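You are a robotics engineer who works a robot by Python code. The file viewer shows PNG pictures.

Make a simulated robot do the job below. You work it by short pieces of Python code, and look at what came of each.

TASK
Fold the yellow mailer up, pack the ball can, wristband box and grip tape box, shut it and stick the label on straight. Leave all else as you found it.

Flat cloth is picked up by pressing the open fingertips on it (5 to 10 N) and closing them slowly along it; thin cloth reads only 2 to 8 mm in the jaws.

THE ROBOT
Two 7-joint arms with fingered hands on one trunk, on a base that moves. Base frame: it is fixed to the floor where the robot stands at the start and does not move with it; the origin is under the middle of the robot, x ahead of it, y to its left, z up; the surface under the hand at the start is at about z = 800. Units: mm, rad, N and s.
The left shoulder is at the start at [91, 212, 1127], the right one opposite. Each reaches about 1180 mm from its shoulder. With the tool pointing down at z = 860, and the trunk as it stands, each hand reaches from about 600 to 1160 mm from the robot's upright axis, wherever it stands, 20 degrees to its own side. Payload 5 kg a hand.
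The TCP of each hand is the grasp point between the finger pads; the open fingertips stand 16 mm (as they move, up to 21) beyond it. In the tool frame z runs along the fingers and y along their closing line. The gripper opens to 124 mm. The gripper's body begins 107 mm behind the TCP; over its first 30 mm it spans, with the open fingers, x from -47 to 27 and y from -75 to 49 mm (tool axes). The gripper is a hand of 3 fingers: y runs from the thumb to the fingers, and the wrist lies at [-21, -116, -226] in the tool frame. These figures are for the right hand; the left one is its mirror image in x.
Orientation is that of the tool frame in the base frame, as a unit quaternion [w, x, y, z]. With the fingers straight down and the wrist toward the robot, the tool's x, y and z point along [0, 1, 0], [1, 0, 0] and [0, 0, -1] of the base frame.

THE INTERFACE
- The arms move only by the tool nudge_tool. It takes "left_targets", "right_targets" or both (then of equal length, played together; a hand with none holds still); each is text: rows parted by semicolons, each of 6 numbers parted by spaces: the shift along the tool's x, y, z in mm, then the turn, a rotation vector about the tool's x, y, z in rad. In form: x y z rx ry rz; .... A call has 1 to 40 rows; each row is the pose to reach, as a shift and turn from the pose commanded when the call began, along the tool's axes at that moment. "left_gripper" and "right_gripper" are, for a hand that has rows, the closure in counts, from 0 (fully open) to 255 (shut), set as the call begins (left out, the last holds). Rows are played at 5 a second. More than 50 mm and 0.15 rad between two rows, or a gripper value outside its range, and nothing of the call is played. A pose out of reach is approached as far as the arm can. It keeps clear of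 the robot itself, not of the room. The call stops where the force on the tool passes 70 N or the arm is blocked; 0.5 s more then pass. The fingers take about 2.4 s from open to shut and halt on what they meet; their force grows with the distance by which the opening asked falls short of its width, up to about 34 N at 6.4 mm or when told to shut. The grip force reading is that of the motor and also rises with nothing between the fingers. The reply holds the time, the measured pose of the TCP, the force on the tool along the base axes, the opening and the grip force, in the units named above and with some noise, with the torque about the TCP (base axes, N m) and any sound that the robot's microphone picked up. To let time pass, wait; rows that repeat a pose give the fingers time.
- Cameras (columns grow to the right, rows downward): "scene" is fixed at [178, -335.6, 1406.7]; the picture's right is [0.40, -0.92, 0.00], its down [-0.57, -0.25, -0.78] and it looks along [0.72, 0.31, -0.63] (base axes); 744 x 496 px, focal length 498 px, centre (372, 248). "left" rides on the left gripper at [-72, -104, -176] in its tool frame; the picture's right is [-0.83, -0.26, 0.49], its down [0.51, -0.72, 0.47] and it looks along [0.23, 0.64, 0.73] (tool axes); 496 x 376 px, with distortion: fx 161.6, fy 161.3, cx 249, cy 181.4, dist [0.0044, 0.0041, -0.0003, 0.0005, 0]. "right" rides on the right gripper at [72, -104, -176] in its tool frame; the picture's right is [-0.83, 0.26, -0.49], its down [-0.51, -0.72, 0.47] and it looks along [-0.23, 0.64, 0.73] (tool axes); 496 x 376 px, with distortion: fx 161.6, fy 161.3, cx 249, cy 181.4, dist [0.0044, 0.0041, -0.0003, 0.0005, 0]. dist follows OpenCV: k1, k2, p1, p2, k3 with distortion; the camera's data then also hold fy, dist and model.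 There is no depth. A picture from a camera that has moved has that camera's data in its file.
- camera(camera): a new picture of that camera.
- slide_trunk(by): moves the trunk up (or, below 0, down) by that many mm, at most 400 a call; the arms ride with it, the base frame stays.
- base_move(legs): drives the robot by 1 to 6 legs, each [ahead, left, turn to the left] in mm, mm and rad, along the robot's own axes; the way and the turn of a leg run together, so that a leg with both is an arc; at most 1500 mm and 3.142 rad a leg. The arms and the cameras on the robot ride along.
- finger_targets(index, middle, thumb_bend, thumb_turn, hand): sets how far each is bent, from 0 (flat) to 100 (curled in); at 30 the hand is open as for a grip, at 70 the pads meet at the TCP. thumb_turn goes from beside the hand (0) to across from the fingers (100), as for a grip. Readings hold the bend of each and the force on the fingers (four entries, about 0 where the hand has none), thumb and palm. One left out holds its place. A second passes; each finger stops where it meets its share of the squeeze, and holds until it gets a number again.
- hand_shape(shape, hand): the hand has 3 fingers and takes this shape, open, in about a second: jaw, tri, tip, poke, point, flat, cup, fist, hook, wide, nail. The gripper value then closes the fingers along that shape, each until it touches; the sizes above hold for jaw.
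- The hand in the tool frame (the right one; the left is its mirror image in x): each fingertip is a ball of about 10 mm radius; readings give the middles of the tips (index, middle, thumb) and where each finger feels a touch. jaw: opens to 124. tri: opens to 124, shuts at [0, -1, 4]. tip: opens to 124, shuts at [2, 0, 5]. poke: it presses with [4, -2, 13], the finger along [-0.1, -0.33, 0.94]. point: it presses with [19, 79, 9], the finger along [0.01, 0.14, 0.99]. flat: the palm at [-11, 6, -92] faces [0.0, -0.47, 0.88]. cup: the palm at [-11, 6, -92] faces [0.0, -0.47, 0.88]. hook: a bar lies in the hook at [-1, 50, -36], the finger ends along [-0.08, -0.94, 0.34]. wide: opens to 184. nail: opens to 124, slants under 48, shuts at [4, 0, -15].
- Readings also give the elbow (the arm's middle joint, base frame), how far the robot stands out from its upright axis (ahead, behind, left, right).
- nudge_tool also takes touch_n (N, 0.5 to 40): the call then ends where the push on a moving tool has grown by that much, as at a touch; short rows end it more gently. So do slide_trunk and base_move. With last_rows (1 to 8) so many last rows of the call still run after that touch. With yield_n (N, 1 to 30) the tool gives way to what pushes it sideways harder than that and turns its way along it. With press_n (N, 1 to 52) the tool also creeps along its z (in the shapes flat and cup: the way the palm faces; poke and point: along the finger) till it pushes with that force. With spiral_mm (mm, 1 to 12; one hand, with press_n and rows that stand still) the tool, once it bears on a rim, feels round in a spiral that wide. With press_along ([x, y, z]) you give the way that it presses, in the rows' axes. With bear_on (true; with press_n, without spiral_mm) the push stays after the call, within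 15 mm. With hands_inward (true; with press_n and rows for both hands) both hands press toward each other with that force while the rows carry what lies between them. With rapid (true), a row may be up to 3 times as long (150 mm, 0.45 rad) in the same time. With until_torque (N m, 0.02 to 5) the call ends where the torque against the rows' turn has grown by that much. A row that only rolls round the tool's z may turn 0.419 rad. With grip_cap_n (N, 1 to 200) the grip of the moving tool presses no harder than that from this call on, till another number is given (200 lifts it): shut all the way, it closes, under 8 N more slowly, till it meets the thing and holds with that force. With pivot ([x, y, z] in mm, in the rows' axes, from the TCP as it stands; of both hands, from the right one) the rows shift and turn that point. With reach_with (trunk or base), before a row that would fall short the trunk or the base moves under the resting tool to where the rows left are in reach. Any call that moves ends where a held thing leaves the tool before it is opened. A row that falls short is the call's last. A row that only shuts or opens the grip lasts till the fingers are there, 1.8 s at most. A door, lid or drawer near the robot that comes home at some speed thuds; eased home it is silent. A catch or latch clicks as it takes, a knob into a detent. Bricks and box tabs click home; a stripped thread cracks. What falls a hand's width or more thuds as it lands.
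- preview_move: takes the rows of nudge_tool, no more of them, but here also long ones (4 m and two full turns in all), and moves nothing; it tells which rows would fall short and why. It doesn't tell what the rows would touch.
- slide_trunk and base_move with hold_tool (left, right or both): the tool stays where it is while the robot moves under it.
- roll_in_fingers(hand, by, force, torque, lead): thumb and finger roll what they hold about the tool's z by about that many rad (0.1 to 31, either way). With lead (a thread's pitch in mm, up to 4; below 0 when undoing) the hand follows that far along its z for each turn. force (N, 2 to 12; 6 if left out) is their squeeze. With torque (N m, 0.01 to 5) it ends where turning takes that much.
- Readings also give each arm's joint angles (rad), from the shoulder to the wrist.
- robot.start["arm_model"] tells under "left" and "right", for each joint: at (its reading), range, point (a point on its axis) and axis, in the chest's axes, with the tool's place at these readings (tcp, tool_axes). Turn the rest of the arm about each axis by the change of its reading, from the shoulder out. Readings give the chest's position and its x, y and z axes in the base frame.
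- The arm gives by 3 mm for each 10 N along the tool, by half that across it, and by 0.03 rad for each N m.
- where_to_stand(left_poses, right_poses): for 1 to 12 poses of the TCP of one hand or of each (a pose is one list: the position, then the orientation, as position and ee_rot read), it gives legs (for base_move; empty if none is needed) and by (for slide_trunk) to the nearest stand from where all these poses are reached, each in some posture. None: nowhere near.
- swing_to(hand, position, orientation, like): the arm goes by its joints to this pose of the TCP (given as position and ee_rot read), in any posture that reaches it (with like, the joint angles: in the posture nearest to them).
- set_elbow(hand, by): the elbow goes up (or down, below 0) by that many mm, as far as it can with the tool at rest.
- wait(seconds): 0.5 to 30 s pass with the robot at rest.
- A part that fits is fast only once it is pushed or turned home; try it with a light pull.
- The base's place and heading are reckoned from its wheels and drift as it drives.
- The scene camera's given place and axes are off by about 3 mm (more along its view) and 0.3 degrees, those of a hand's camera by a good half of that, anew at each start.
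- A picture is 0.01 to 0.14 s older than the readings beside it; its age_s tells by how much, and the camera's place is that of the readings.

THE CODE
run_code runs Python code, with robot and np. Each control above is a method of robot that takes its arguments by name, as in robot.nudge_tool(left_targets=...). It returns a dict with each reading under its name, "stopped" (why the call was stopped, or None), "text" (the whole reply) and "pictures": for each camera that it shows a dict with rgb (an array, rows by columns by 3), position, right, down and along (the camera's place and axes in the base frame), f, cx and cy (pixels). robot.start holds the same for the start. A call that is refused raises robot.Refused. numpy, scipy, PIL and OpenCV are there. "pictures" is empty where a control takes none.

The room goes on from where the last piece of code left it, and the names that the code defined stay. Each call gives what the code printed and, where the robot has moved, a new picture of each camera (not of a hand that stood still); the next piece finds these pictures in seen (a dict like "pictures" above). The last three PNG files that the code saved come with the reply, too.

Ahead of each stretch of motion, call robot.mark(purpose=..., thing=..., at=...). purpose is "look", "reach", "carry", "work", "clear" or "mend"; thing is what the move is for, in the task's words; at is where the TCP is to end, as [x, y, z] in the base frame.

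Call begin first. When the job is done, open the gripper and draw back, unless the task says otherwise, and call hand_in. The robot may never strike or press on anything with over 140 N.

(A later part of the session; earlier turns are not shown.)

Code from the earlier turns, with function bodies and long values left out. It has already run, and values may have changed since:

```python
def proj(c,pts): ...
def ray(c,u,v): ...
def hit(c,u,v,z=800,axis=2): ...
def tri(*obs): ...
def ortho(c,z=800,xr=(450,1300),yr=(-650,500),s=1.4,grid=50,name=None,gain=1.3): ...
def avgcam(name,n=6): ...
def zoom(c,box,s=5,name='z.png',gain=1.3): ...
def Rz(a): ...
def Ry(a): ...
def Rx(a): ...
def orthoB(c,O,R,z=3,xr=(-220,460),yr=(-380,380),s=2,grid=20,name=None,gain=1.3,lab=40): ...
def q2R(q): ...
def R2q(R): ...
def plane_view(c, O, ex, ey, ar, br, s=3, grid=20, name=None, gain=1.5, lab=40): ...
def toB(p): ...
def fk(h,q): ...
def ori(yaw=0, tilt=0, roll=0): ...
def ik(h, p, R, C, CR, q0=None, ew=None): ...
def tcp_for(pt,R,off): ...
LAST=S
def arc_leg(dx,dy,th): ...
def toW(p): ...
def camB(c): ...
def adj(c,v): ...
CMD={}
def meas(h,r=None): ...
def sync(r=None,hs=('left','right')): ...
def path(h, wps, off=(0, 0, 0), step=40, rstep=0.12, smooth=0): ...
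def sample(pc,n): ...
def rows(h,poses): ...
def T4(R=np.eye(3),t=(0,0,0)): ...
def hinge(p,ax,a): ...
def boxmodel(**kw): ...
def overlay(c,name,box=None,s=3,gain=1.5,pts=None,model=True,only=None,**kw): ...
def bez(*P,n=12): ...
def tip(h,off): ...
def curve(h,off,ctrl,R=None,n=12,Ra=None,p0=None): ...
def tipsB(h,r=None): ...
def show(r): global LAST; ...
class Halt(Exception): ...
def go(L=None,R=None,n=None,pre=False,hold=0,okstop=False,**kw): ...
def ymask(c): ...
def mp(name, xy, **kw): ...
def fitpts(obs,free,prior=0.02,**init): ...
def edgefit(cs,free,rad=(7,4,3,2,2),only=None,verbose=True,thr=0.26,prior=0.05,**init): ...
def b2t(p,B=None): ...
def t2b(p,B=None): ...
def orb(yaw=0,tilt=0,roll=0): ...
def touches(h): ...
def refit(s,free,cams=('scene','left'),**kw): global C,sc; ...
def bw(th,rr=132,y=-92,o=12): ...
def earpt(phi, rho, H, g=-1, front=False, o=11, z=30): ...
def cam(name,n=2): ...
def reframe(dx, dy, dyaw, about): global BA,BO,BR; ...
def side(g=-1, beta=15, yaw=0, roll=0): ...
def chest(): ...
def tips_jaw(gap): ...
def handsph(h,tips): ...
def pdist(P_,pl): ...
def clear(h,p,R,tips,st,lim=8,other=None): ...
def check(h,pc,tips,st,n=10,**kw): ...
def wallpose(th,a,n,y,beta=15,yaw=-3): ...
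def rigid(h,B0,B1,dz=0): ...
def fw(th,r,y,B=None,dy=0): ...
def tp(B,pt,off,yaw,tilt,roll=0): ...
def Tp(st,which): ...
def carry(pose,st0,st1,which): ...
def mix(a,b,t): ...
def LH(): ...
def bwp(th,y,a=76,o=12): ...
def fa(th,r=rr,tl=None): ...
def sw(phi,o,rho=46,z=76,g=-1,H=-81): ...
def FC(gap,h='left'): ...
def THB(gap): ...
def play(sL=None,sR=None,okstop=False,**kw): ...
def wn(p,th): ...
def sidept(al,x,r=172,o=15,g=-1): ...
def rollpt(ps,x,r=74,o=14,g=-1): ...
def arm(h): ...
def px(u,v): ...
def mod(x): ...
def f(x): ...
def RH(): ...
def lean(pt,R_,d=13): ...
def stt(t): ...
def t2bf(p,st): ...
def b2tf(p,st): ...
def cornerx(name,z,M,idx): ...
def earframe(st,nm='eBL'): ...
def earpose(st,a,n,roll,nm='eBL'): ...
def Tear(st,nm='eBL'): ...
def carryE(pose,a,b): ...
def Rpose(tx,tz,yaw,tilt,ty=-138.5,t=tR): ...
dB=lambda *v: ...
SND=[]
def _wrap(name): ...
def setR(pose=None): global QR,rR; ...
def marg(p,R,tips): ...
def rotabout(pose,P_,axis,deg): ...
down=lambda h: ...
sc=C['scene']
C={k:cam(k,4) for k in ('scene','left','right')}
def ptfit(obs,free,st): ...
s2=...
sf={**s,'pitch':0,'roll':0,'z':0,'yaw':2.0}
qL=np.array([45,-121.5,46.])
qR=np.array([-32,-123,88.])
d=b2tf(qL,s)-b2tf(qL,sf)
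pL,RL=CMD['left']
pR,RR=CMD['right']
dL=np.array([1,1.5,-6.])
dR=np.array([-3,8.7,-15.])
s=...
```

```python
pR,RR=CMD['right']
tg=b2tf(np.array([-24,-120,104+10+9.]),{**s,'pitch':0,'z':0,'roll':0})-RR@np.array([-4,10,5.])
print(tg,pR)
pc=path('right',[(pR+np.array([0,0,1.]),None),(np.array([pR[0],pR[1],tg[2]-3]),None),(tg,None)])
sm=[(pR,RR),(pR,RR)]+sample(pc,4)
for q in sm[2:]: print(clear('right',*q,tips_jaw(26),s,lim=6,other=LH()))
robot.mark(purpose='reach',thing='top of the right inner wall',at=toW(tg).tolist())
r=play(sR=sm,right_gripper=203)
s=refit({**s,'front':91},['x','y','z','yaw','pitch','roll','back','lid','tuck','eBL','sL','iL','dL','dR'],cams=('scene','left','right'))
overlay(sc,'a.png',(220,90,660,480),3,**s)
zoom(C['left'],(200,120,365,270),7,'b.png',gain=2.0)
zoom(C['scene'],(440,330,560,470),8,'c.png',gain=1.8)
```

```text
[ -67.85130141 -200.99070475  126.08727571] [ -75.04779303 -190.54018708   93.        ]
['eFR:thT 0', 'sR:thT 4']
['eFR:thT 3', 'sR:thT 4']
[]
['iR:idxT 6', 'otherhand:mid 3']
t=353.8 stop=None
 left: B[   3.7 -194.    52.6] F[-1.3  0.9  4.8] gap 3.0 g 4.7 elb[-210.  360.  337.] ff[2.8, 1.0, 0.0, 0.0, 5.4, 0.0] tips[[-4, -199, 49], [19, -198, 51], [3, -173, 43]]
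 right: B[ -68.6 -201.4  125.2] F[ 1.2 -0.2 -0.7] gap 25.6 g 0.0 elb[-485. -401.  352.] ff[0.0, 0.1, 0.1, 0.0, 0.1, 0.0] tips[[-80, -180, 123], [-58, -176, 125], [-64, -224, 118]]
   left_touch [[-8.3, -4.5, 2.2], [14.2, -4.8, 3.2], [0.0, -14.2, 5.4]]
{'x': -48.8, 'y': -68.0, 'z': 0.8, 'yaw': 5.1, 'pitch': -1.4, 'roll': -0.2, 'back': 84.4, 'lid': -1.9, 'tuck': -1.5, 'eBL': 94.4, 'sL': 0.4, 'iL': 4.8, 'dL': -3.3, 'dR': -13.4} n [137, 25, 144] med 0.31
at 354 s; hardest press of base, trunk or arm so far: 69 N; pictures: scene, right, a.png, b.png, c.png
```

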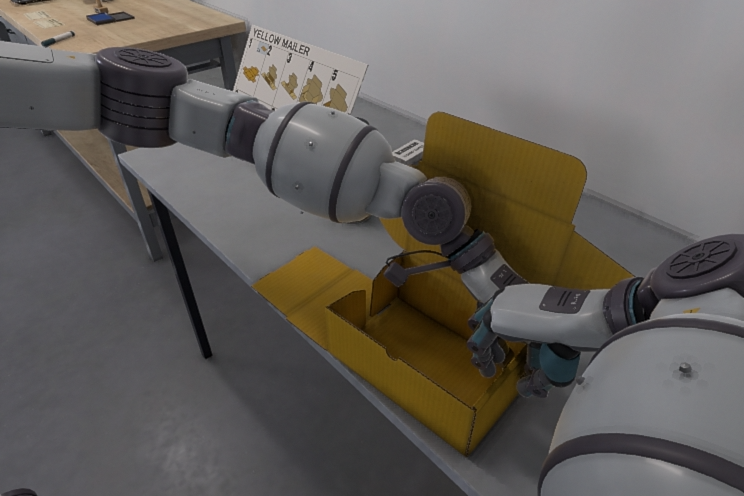

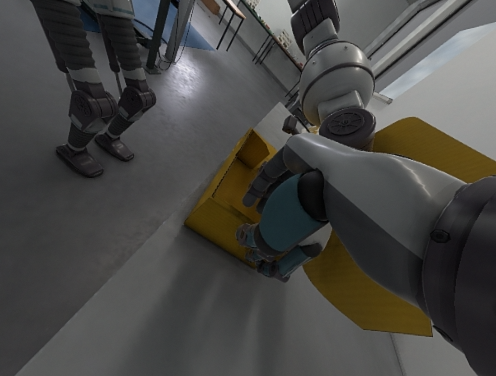

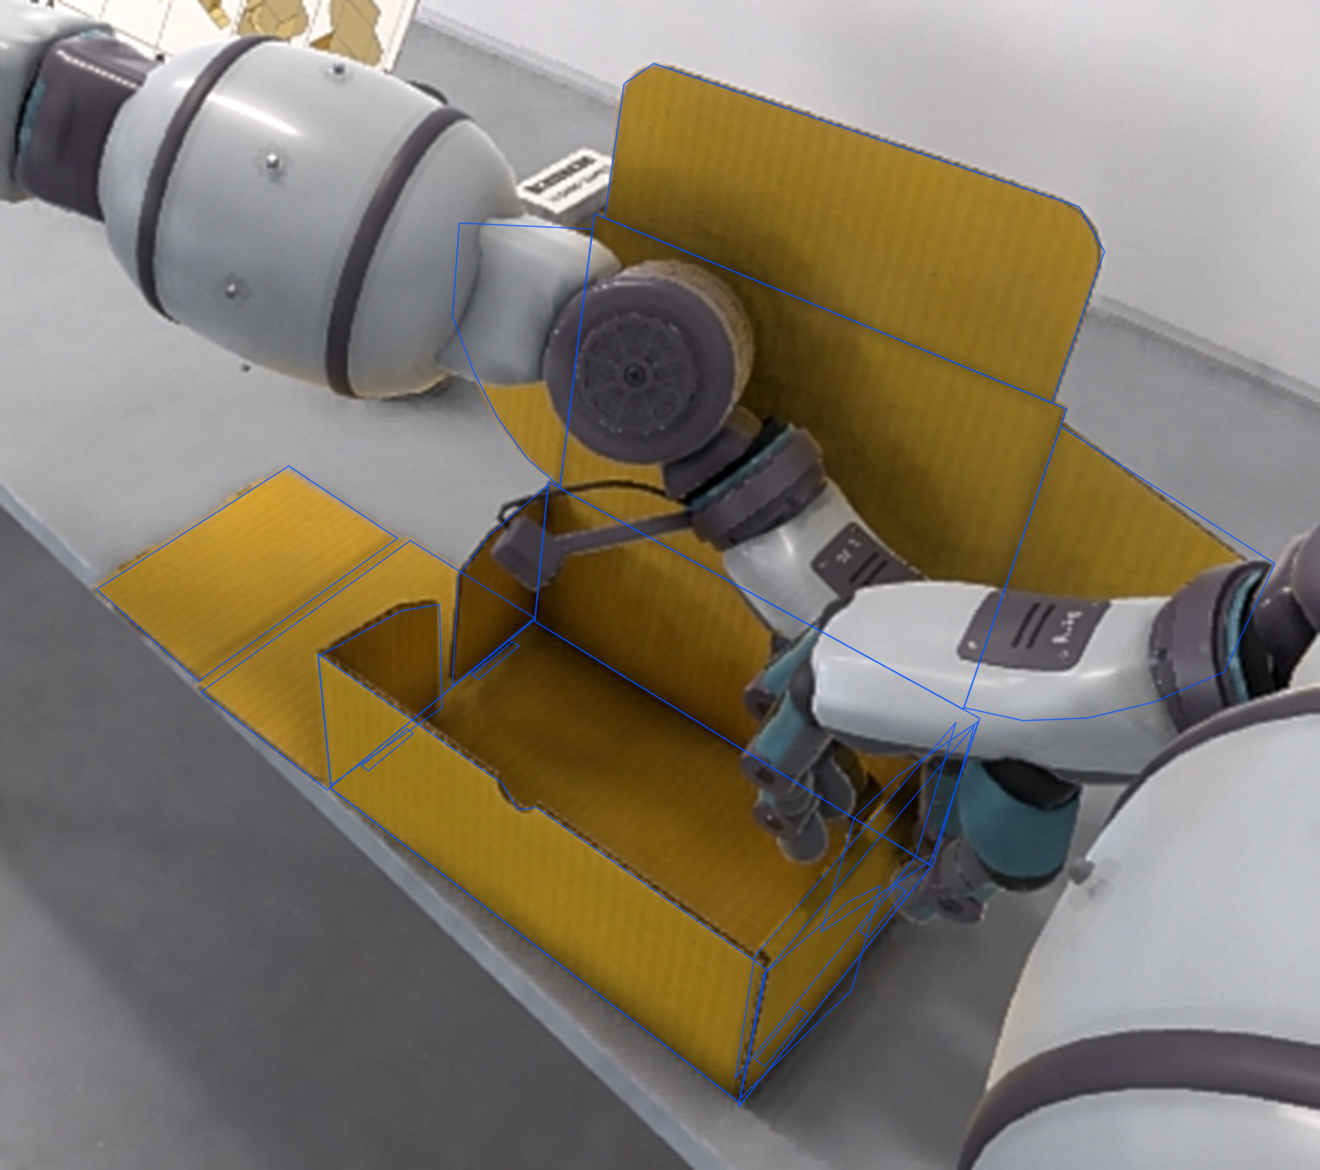

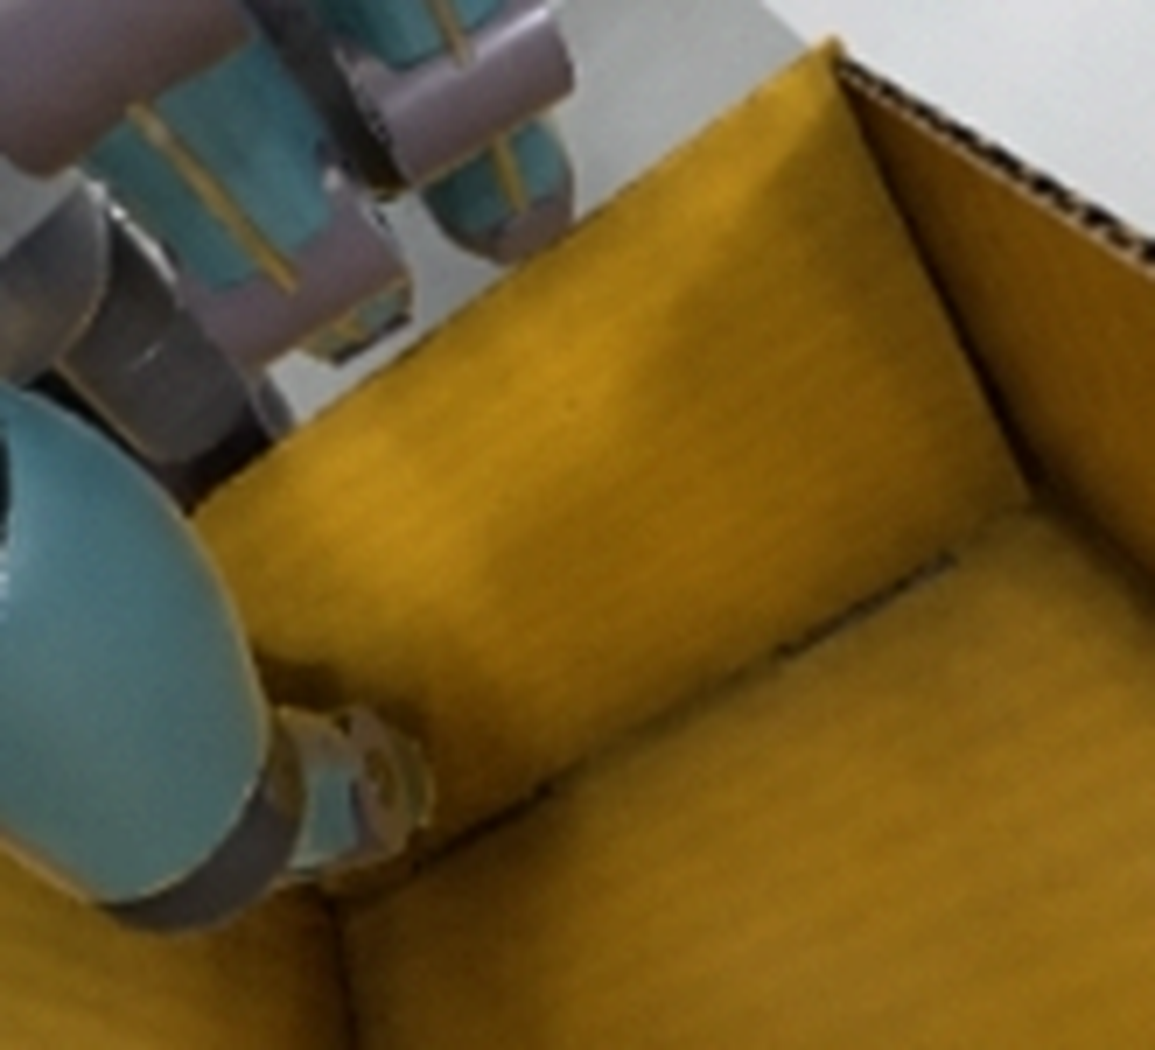

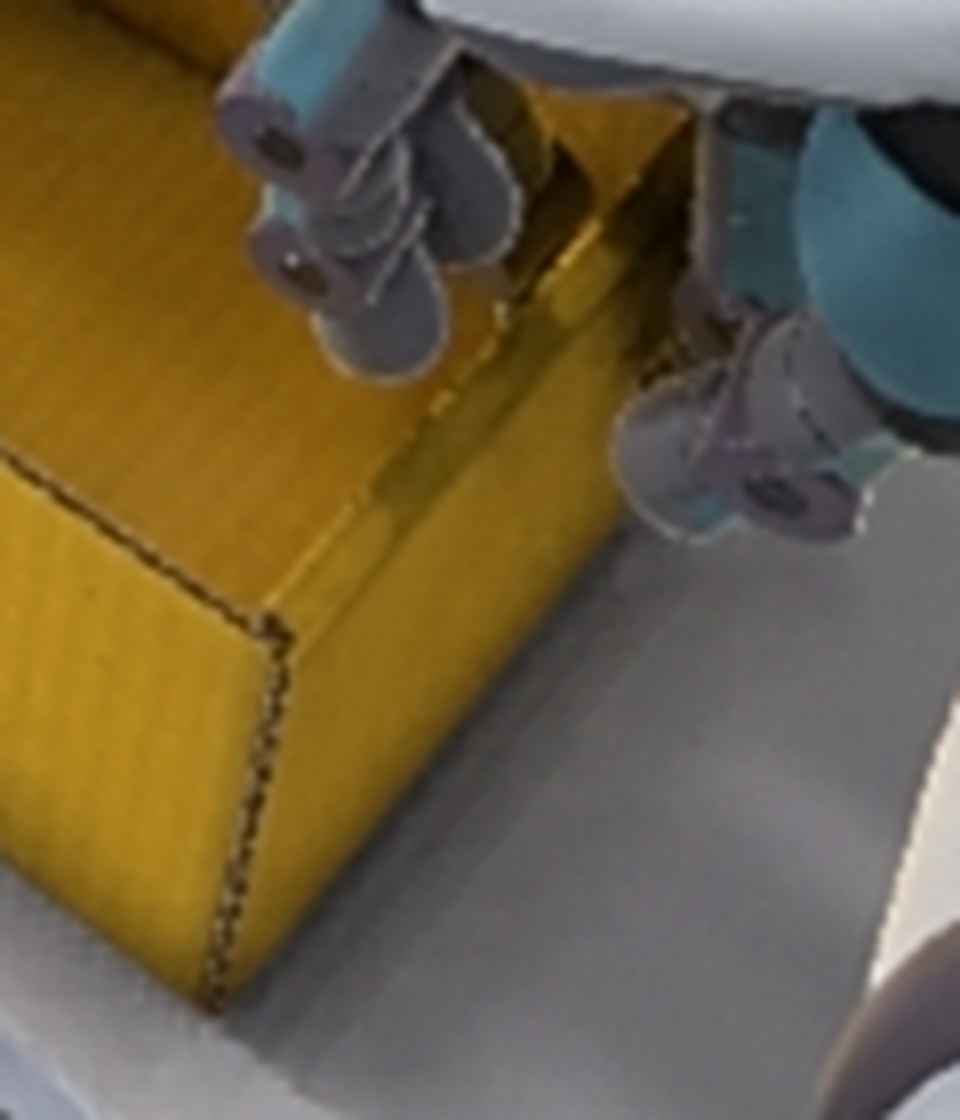

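```python
pR,RR=CMD['right'];tg=pR+np.array([0,2.0,0])
robot.mark(purpose='work',thing='press the right inner wall down into its slots',at=toW(tg+np.array([0,0,-12.])).tolist())
r=play(sR=[(tg,RR)]*9,right_gripper=255,press_n=24,press_along=down('right'))
print(SND)
C={k:cam(k,4) for k in ('scene','left','right')}
zoom(C['left'],(200,120,365,270),7,'b.png',gain=2.0)
zoom(C['scene'],(440,330,560,470),8,'c.png',gain=1.8)
for h in ('right',):
    p,R=meas(h)
    for k in (h+'_touch',h+'_fingertips'):
        print(k,[t2bf(p+R@np.array(v),{**s,'pitch':0,'z':0,'roll':0}).round(1).tolist() if v else None for v in LAST[k]])
print(r['text'][-600:])
```

```text
t=356.1 stop=None
 left: B[   2.7 -193.1   51.6] F[ 1.8 -1.1  1.5] gap 2.9 g 5.0 elb[-212.  361.  332.] ff[3.6, 1.5, 0.1, 0.0, 3.7, 0.0] tips[[-5, -198, 48], [18, -199, 49], [2, -172, 41]]
 right: B[ -66.7 -197.1  117.1] F[ 1.7  3.  20.2] gap 0.0 g 34.1 elb[-486. -402.  348.] ff[37.8, 0.0, 0.0, 0.0, 0.0, 0.0] tips[[-78, -191, 112], [-53, -192, 117], [-66, -200, 114]]
   left_mean force [0.44, 0.12, 2.93]
   left_touch [[-7.7, -3.2, 2.3], [14.5, -2.5, 2.4], [-0.3, -15.0, 6.1]]
   right_mean force [1.09, 0.98, 6.83]
   right_touch [[11.5, 5.0, 10.8], None, None]
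  off by right [ 1.2  1.9 -9. ]
[]
right_touch [[-39.9, -120.9, 106.0], None, None]
right_fingertips [[-39.6, -120.2, 112.0], [-14.7, -122.8, 116.6], [-28.8, -129.8, 114.2]]
.0], [-14.6, 3.1, 2.6], [0.0, -3.3, 2.5]]
right_touch: [[11.5, 5.0, 10.8], -, -]
right_joint angles: [1.3, 1.134, -0.937, 1.442, -1.04, 1.421, 1.511]
right_elbow: [110.6, -350.2, 1148.1]
right joints allow a turn about the tool's z of: [1.222, -4.712]
trunk travel left (down, up): [-468.0, 95.0]
robot x, y, heading: [148.0, 329.6, -0.433]
stands out: [791.0, 260.0, 285.0, 726.0]
chest position: [189.6, 313.8, 1286.0]
chest axes: [[0.8304, -0.3871, -0.4008], [0.422, 0.9066, -0.0012], [0.3638, -0.1682, 0.9162]]
hardest press of base, trunk or arm so far: 69 N
stops so far: 4, the hardest at 80 N
at 356 s; hardest press of base, trunk or arm so far: 69 N; pictures: scene, right, b.png, c.png
```

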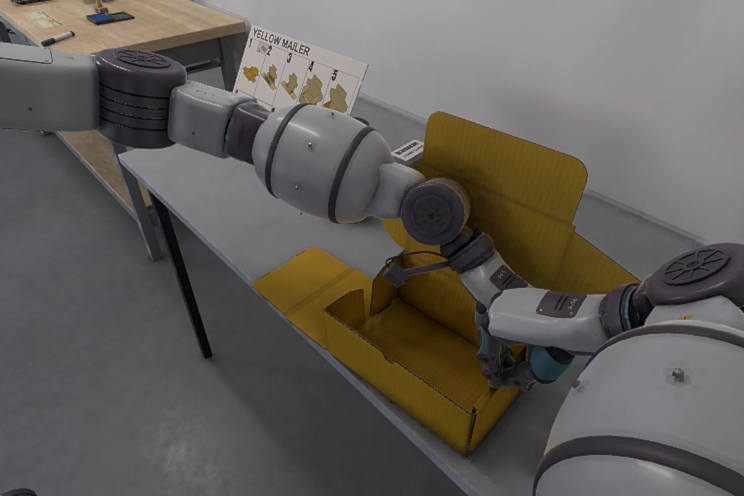

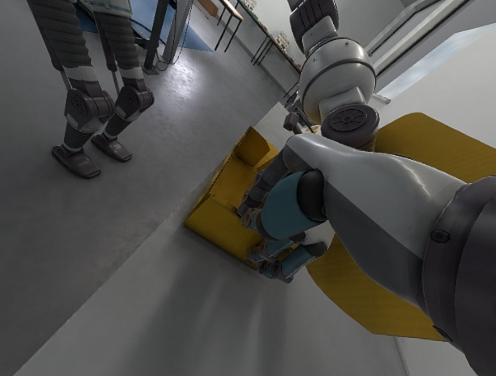

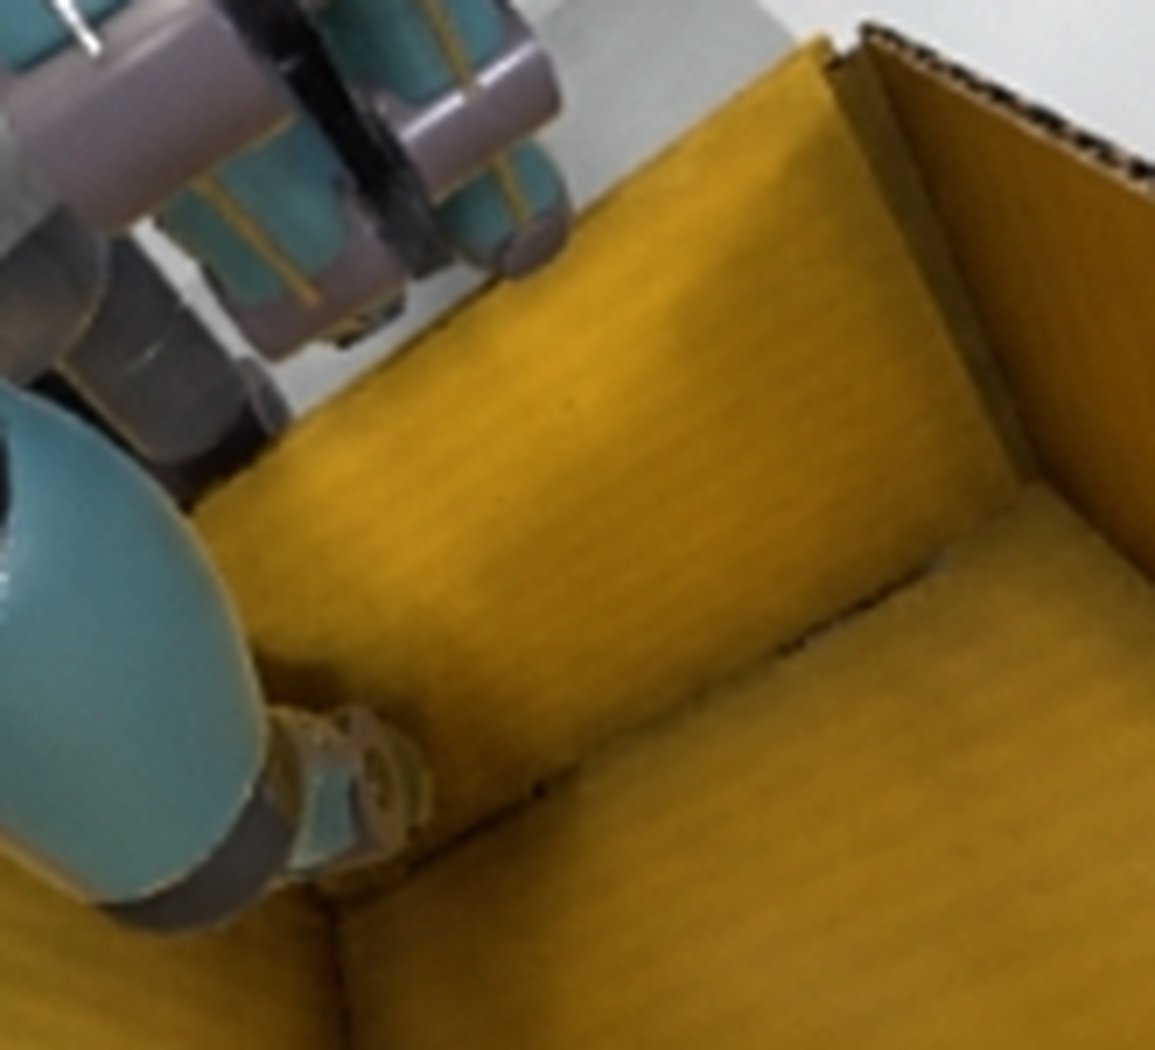

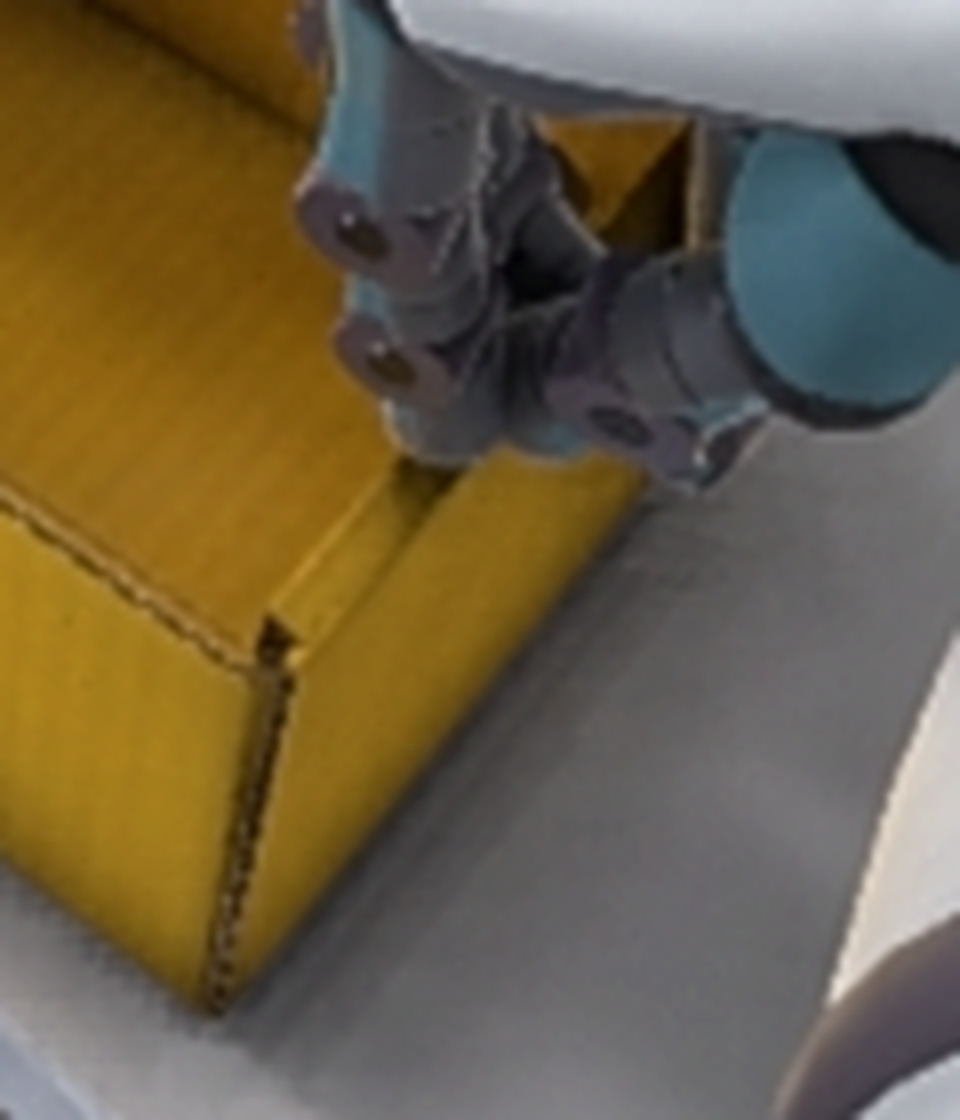

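```python
print(r['text']); print(list(r.keys()))
C={k:cam(k,8) for k in ('left','right')}
zoom(C['left'],(235,170,365,270),10,'a.png',gain=2.4)
zoom(C['right'],(175,170,300,300),8,'c.png',gain=2.2)
```

```text
clock: 356.1
left_position: [642.3, -357.8, 851.6]
left_ee_rot: [0.138, 0.975, -0.174, 0.021]
left_force: [1.2, -1.7, 1.5]
left_mean force: [0.44, 0.12, 2.93]
left_ft_torque: [0.03, -0.02, 0.02]
left_finger_gap: 2.9
left_gripper_force: 5.0
left_shape: wide
left_bend: [71.0, 71.0, 63.0, 100.0]
left_finger forces: [3.6, 1.5, 0.1, 0.0, 3.7, 0.0]
left_fingertips: [[-8.0, 3.9, 4.0], [14.3, 5.9, 5.5], [0.0, -23.3, 4.2]]
left_touch: [[-7.7, -3.2, 2.3], [14.5, -2.5, 2.4], [-0.3, -15.0, 6.1]]
left_joint angles: [1.682, -0.096, -1.649, 1.005, 1.778, -0.517, -0.667]
left_elbow: [671.5, 235.3, 1132.2]
right_position: [577.3, -333.2, 917.1]
right_ee_rot: [0.065, 0.134, 0.987, 0.067]
right_force: [2.8, 2.0, 20.2]
right_mean force: [1.09, 0.98, 6.83]
right_ft_torque: [0.31, 0.2, -0.09]
right_finger_gap: 0.0
right_gripper_force: 34.1
right_shape: jaw
right_bend: [70.0, 72.0, 71.0, 100.0]
right_finger forces: [37.8, 0.0, 0.0, 0.0, 0.0, 0.0]
right_fingertips: [[10.5, 6.6, 5.0], [-14.6, 3.1, 2.6], [0.0, -3.3, 2.5]]
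right_touch: [[11.5, 5.0, 10.8], -, -]
right_joint angles: [1.3, 1.134, -0.937, 1.442, -1.04, 1.421, 1.511]
right_elbow: [110.6, -350.2, 1148.1]
right joints allow a turn about the tool's z of: [1.222, -4.712]
trunk travel left (down, up): [-468.0, 95.0]
robot x, y, heading: [148.0, 329.6, -0.433]
stands out: [791.0, 260.0, 285.0, 726.0]
chest position: [189.6, 313.8, 1286.0]
chest axes: [[0.8304, -0.3871, -0.4008], [0.422, 0.9066, -0.0012], [0.3638, -0.1682, 0.9162]]
hardest press of base, trunk or arm so far: 69 N
stops so far: 4, the hardest at 80 N
['stopped', 'text', 'clock', 'left_position', 'left_ee_rot', 'left_force', 'left_mean force', 'left_ft_torque', 'left_finger_gap', 'left_gripper_force', 'left_shape', 'left_bend', 'left_finger forces', 'left_fingertips', 'left_touch', 'left_joint angles', 'left_elbow', 'right_position', 'right_ee_rot', 'right_force', 'right_mean force', 'right_ft_torque', 'right_finger_gap', 'right_gripper_force', 'right_shape', 'right_bend', 'right_finger forces', 'right_fingertips', 'right_touch', 'right_joint angles', 'right_elbow', "right joints allow a turn about the tool's z of", 'trunk travel left (down, up)', 'robot x, y, heading', 'stands out', 'chest position', 'chest axes', 'hardest press of base, trunk or arm so far', 'stops so far', 'pictures']
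at 356 s; hardest press of base, trunk or arm so far: 69 N; pictures: a.png, c.png
```

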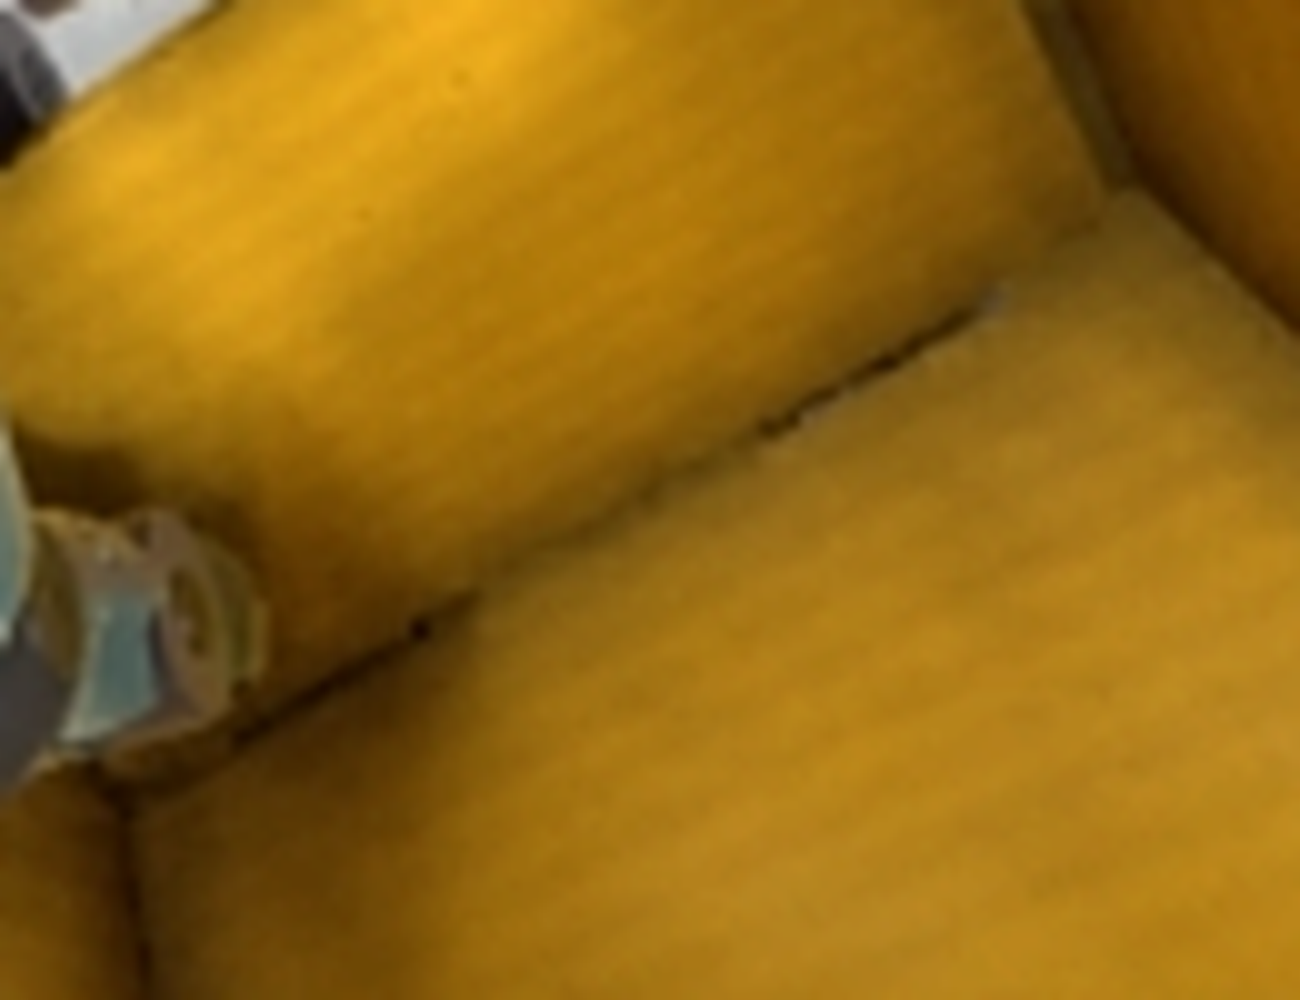

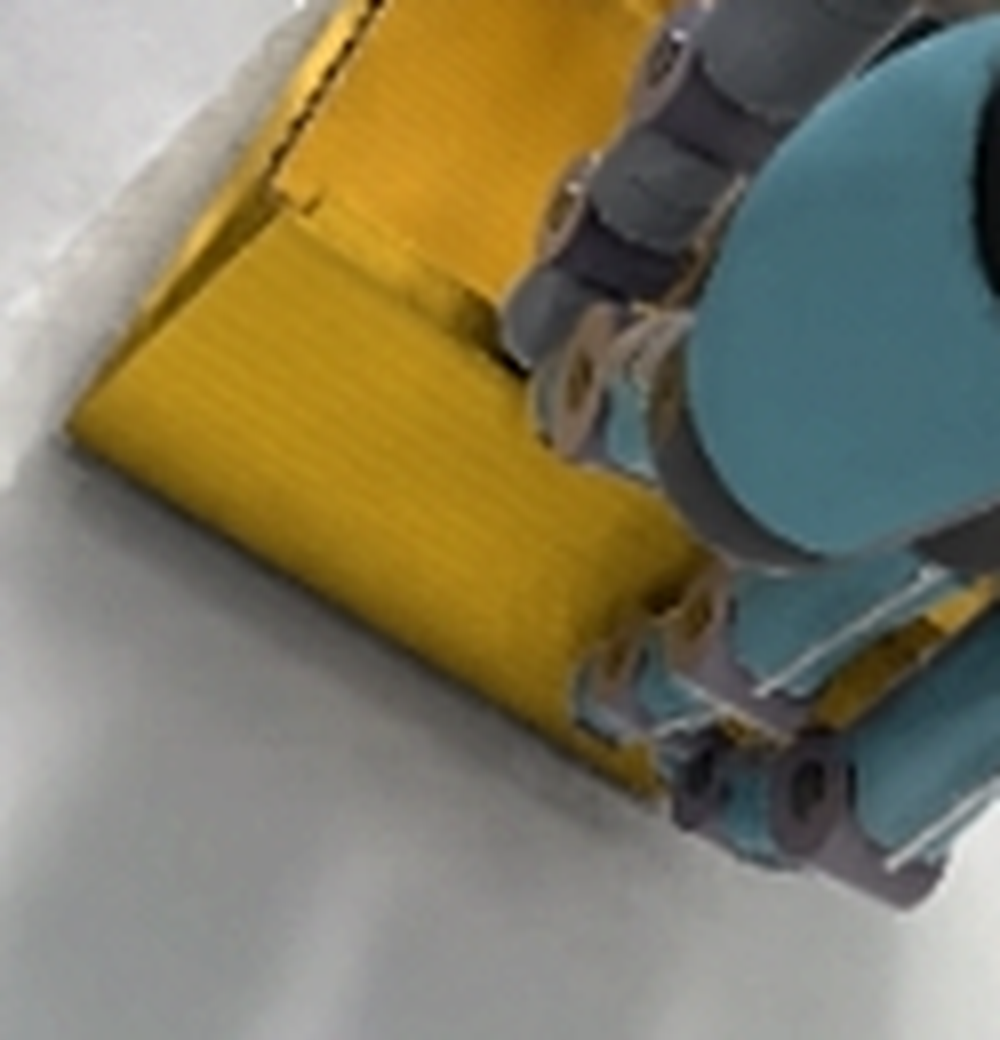

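```python
pR,RR=CMD['right']
r=play(sR=[(pR,RR)]*6,press_n=34,press_along=down('right'))
print(SND)
C={k:cam(k,6) for k in ('scene','left','right')}
zoom(C['left'],(200,120,365,270),7,'b.png',gain=2.0)
zoom(C['scene'],(440,330,560,470),8,'c.png',gain=1.8)
for h in ('right',):
    p,R=meas(h)
    for k in (h+'_touch',h+'_fingertips'):
        print(k,[t2bf(p+R@np.array(v),{**s,'pitch':0,'z':0,'roll':0}).round(1).tolist() if v else None for v in LAST[k]])
```

```text
t=357.7 stop=None
 left: B[   2.6 -191.7   50.5] F[ 2.8 -1.8  0. ] gap 2.9 g 4.6 elb[-213.  356.  333.] ff[3.8, 1.7, 0.0, 0.0, 3.0, 0.1] tips[[-5, -198, 47], [18, -197, 48], [2, -171, 41]]
 right: B[ -66.3 -196.   117.2] F[ 2.1  4.  34.7] gap 0.0 g 33.8 elb[-484. -402.  347.] ff[53.0, 0.0, 0.0, 0.1, 0.0, 0.0] tips[[-77, -190, 112], [-52, -191, 117], [-66, -199, 114]]
   left_mean force [1.71, -3.11, 0.3]
   left_touch [[-7.3, -2.2, 2.1], [15.8, -2.6, 2.5], [0.7, -13.6, 6.4]]
   right_mean force [4.16, 2.67, 30.65]
   right_touch [[13.1, 4.8, 10.6], None, None]
[]
right_touch [[-41.0, -120.2, 106.1], None, None]
right_fingertips [[-39.1, -119.2, 112.1], [-14.2, -121.8, 116.7], [-28.3, -128.8, 114.2]]
at 358 s; hardest press of base, trunk or arm so far: 69 N; pictures: scene, b.png, c.png
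```

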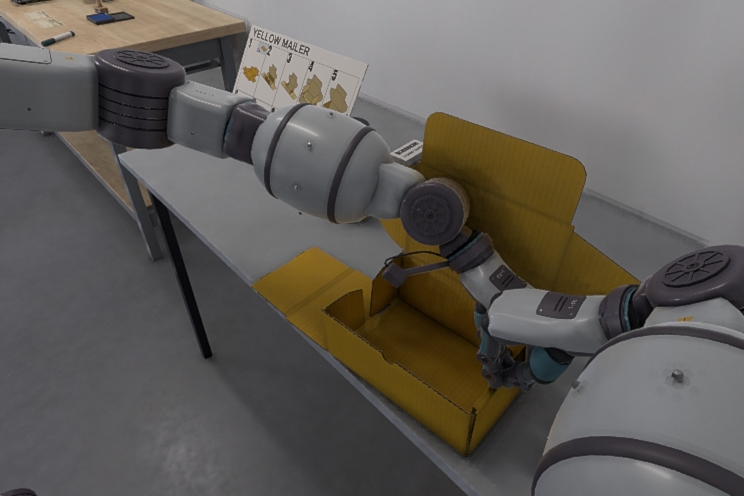

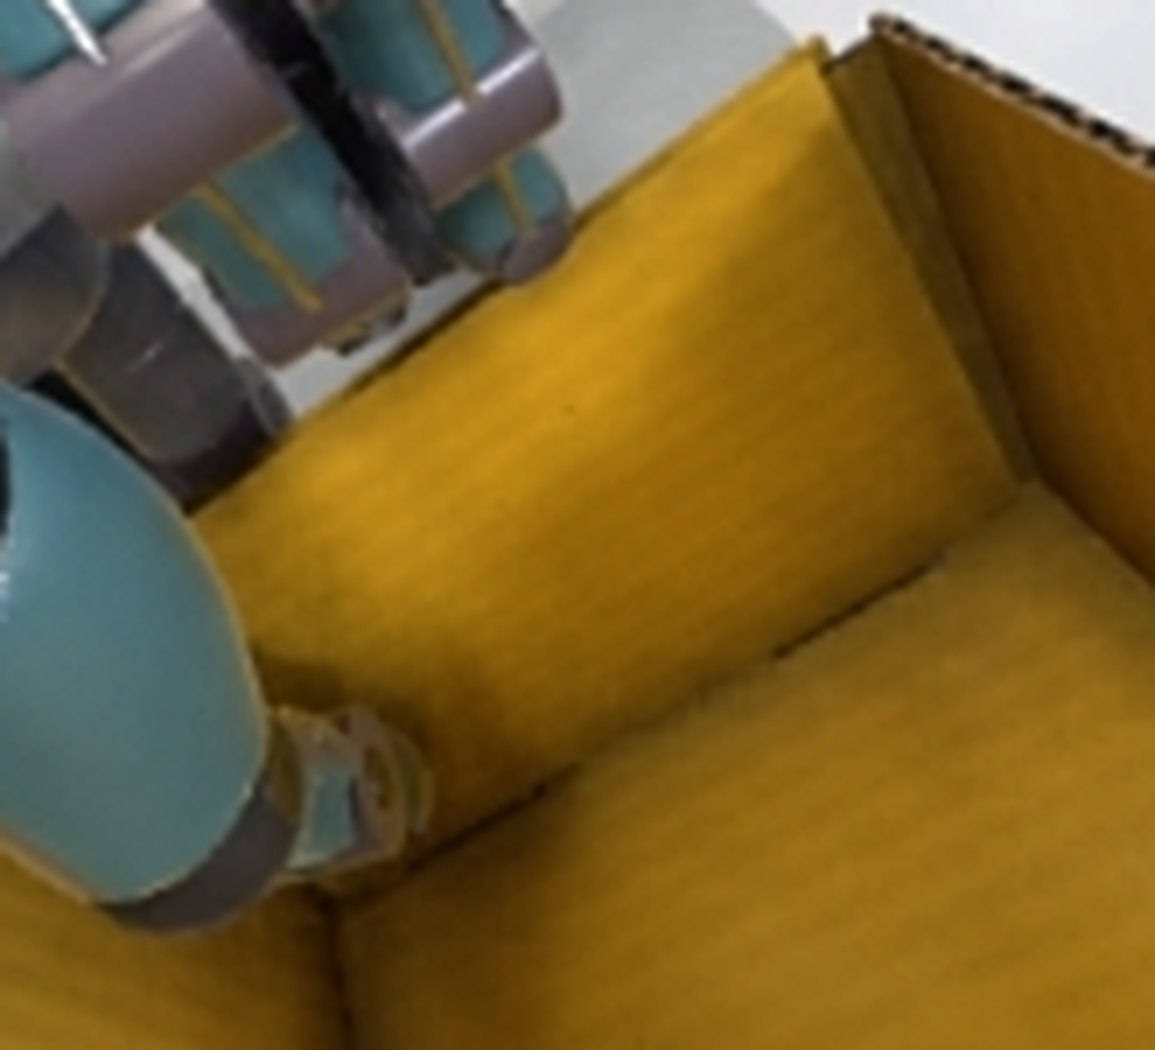

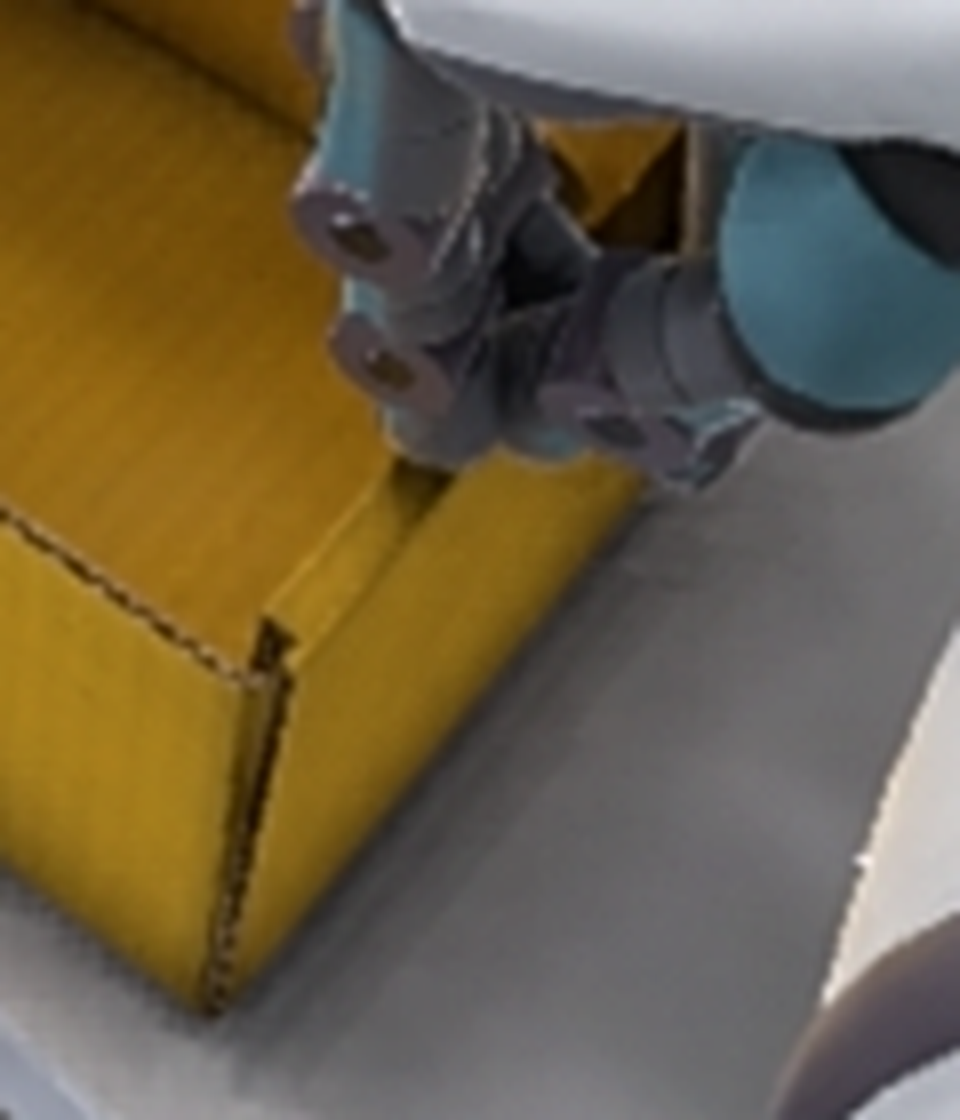

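```python
sync(LAST,['left']);pL,RL=CMD['left']
robot.mark(purpose='work',thing='press the right inner wall out against the ears',at=toW(pL).tolist())
r=play(sL=[(pL+np.array([0,-1.5,0]),RL)]*5,left_gripper=255,grip_cap_n=24)
print(SND)
C={k:cam(k,6) for k in ('scene','left','right')}
zoom(C['left'],(200,120,365,270),7,'b.png',gain=2.0)
zoom(C['scene'],(440,330,560,470),8,'c.png',gain=1.8)
for h in ('right','left'):
    p,R=meas(h)
    for k in (h+'_touch',h+'_fingertips'):
        print(k,[t2bf(p+R@np.array(v),{**s,'pitch':0,'z':0,'roll':0}).round(1).tolist() if v else None for v in LAST[k]])
```

```text
t=358.8 stop=None
 left: B[   2.7 -194.1   50.9] F[ 3.4 -0.2 -2.8] gap 0.4 g 24.2 elb[-212.  355.  335.] ff[15.3, 7.3, 0.0, 0.0, 21.7, 0.1] tips[[-6, -198, 47], [19, -197, 49], [2, -174, 41]]
 right: B[ -66.3 -196.   117.2] F[ 2.7  3.5 33.5] gap 0.0 g 34.4 elb[-484. -402.  347.] ff[52.3, 0.0, 0.0, 0.0, 0.0, 0.0] tips[[-76, -192, 112], [-52, -191, 117], [-66, -199, 114]]
   left_mean force [1.62, -0.85, -2.33]
   left_touch [[-9.1, -3.7, 3.9], [16.2, -4.5, 3.1], [0.1, -15.4, 6.0]]
   right_mean force [3.77, 2.43, 33.5]
   right_touch [[11.4, 5.0, 11.9], None, None]
[]
right_touch [[-39.2, -119.7, 105.0], None, None]
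right_fingertips [[-38.3, -120.8, 111.8], [-14.2, -121.8, 116.7], [-28.3, -128.8, 114.2]]
left_touch [[31.5, -127.5, 45.4], [56.7, -126.8, 48.2], [41.2, -116.9, 41.1]]
left_fingertips [[31.6, -133.0, 47.1], [56.4, -134.1, 48.5], [41.3, -109.6, 41.1]]
at 359 s; hardest press of base, trunk or arm so far: 69 N; pictures: scene, b.png, c.png
```

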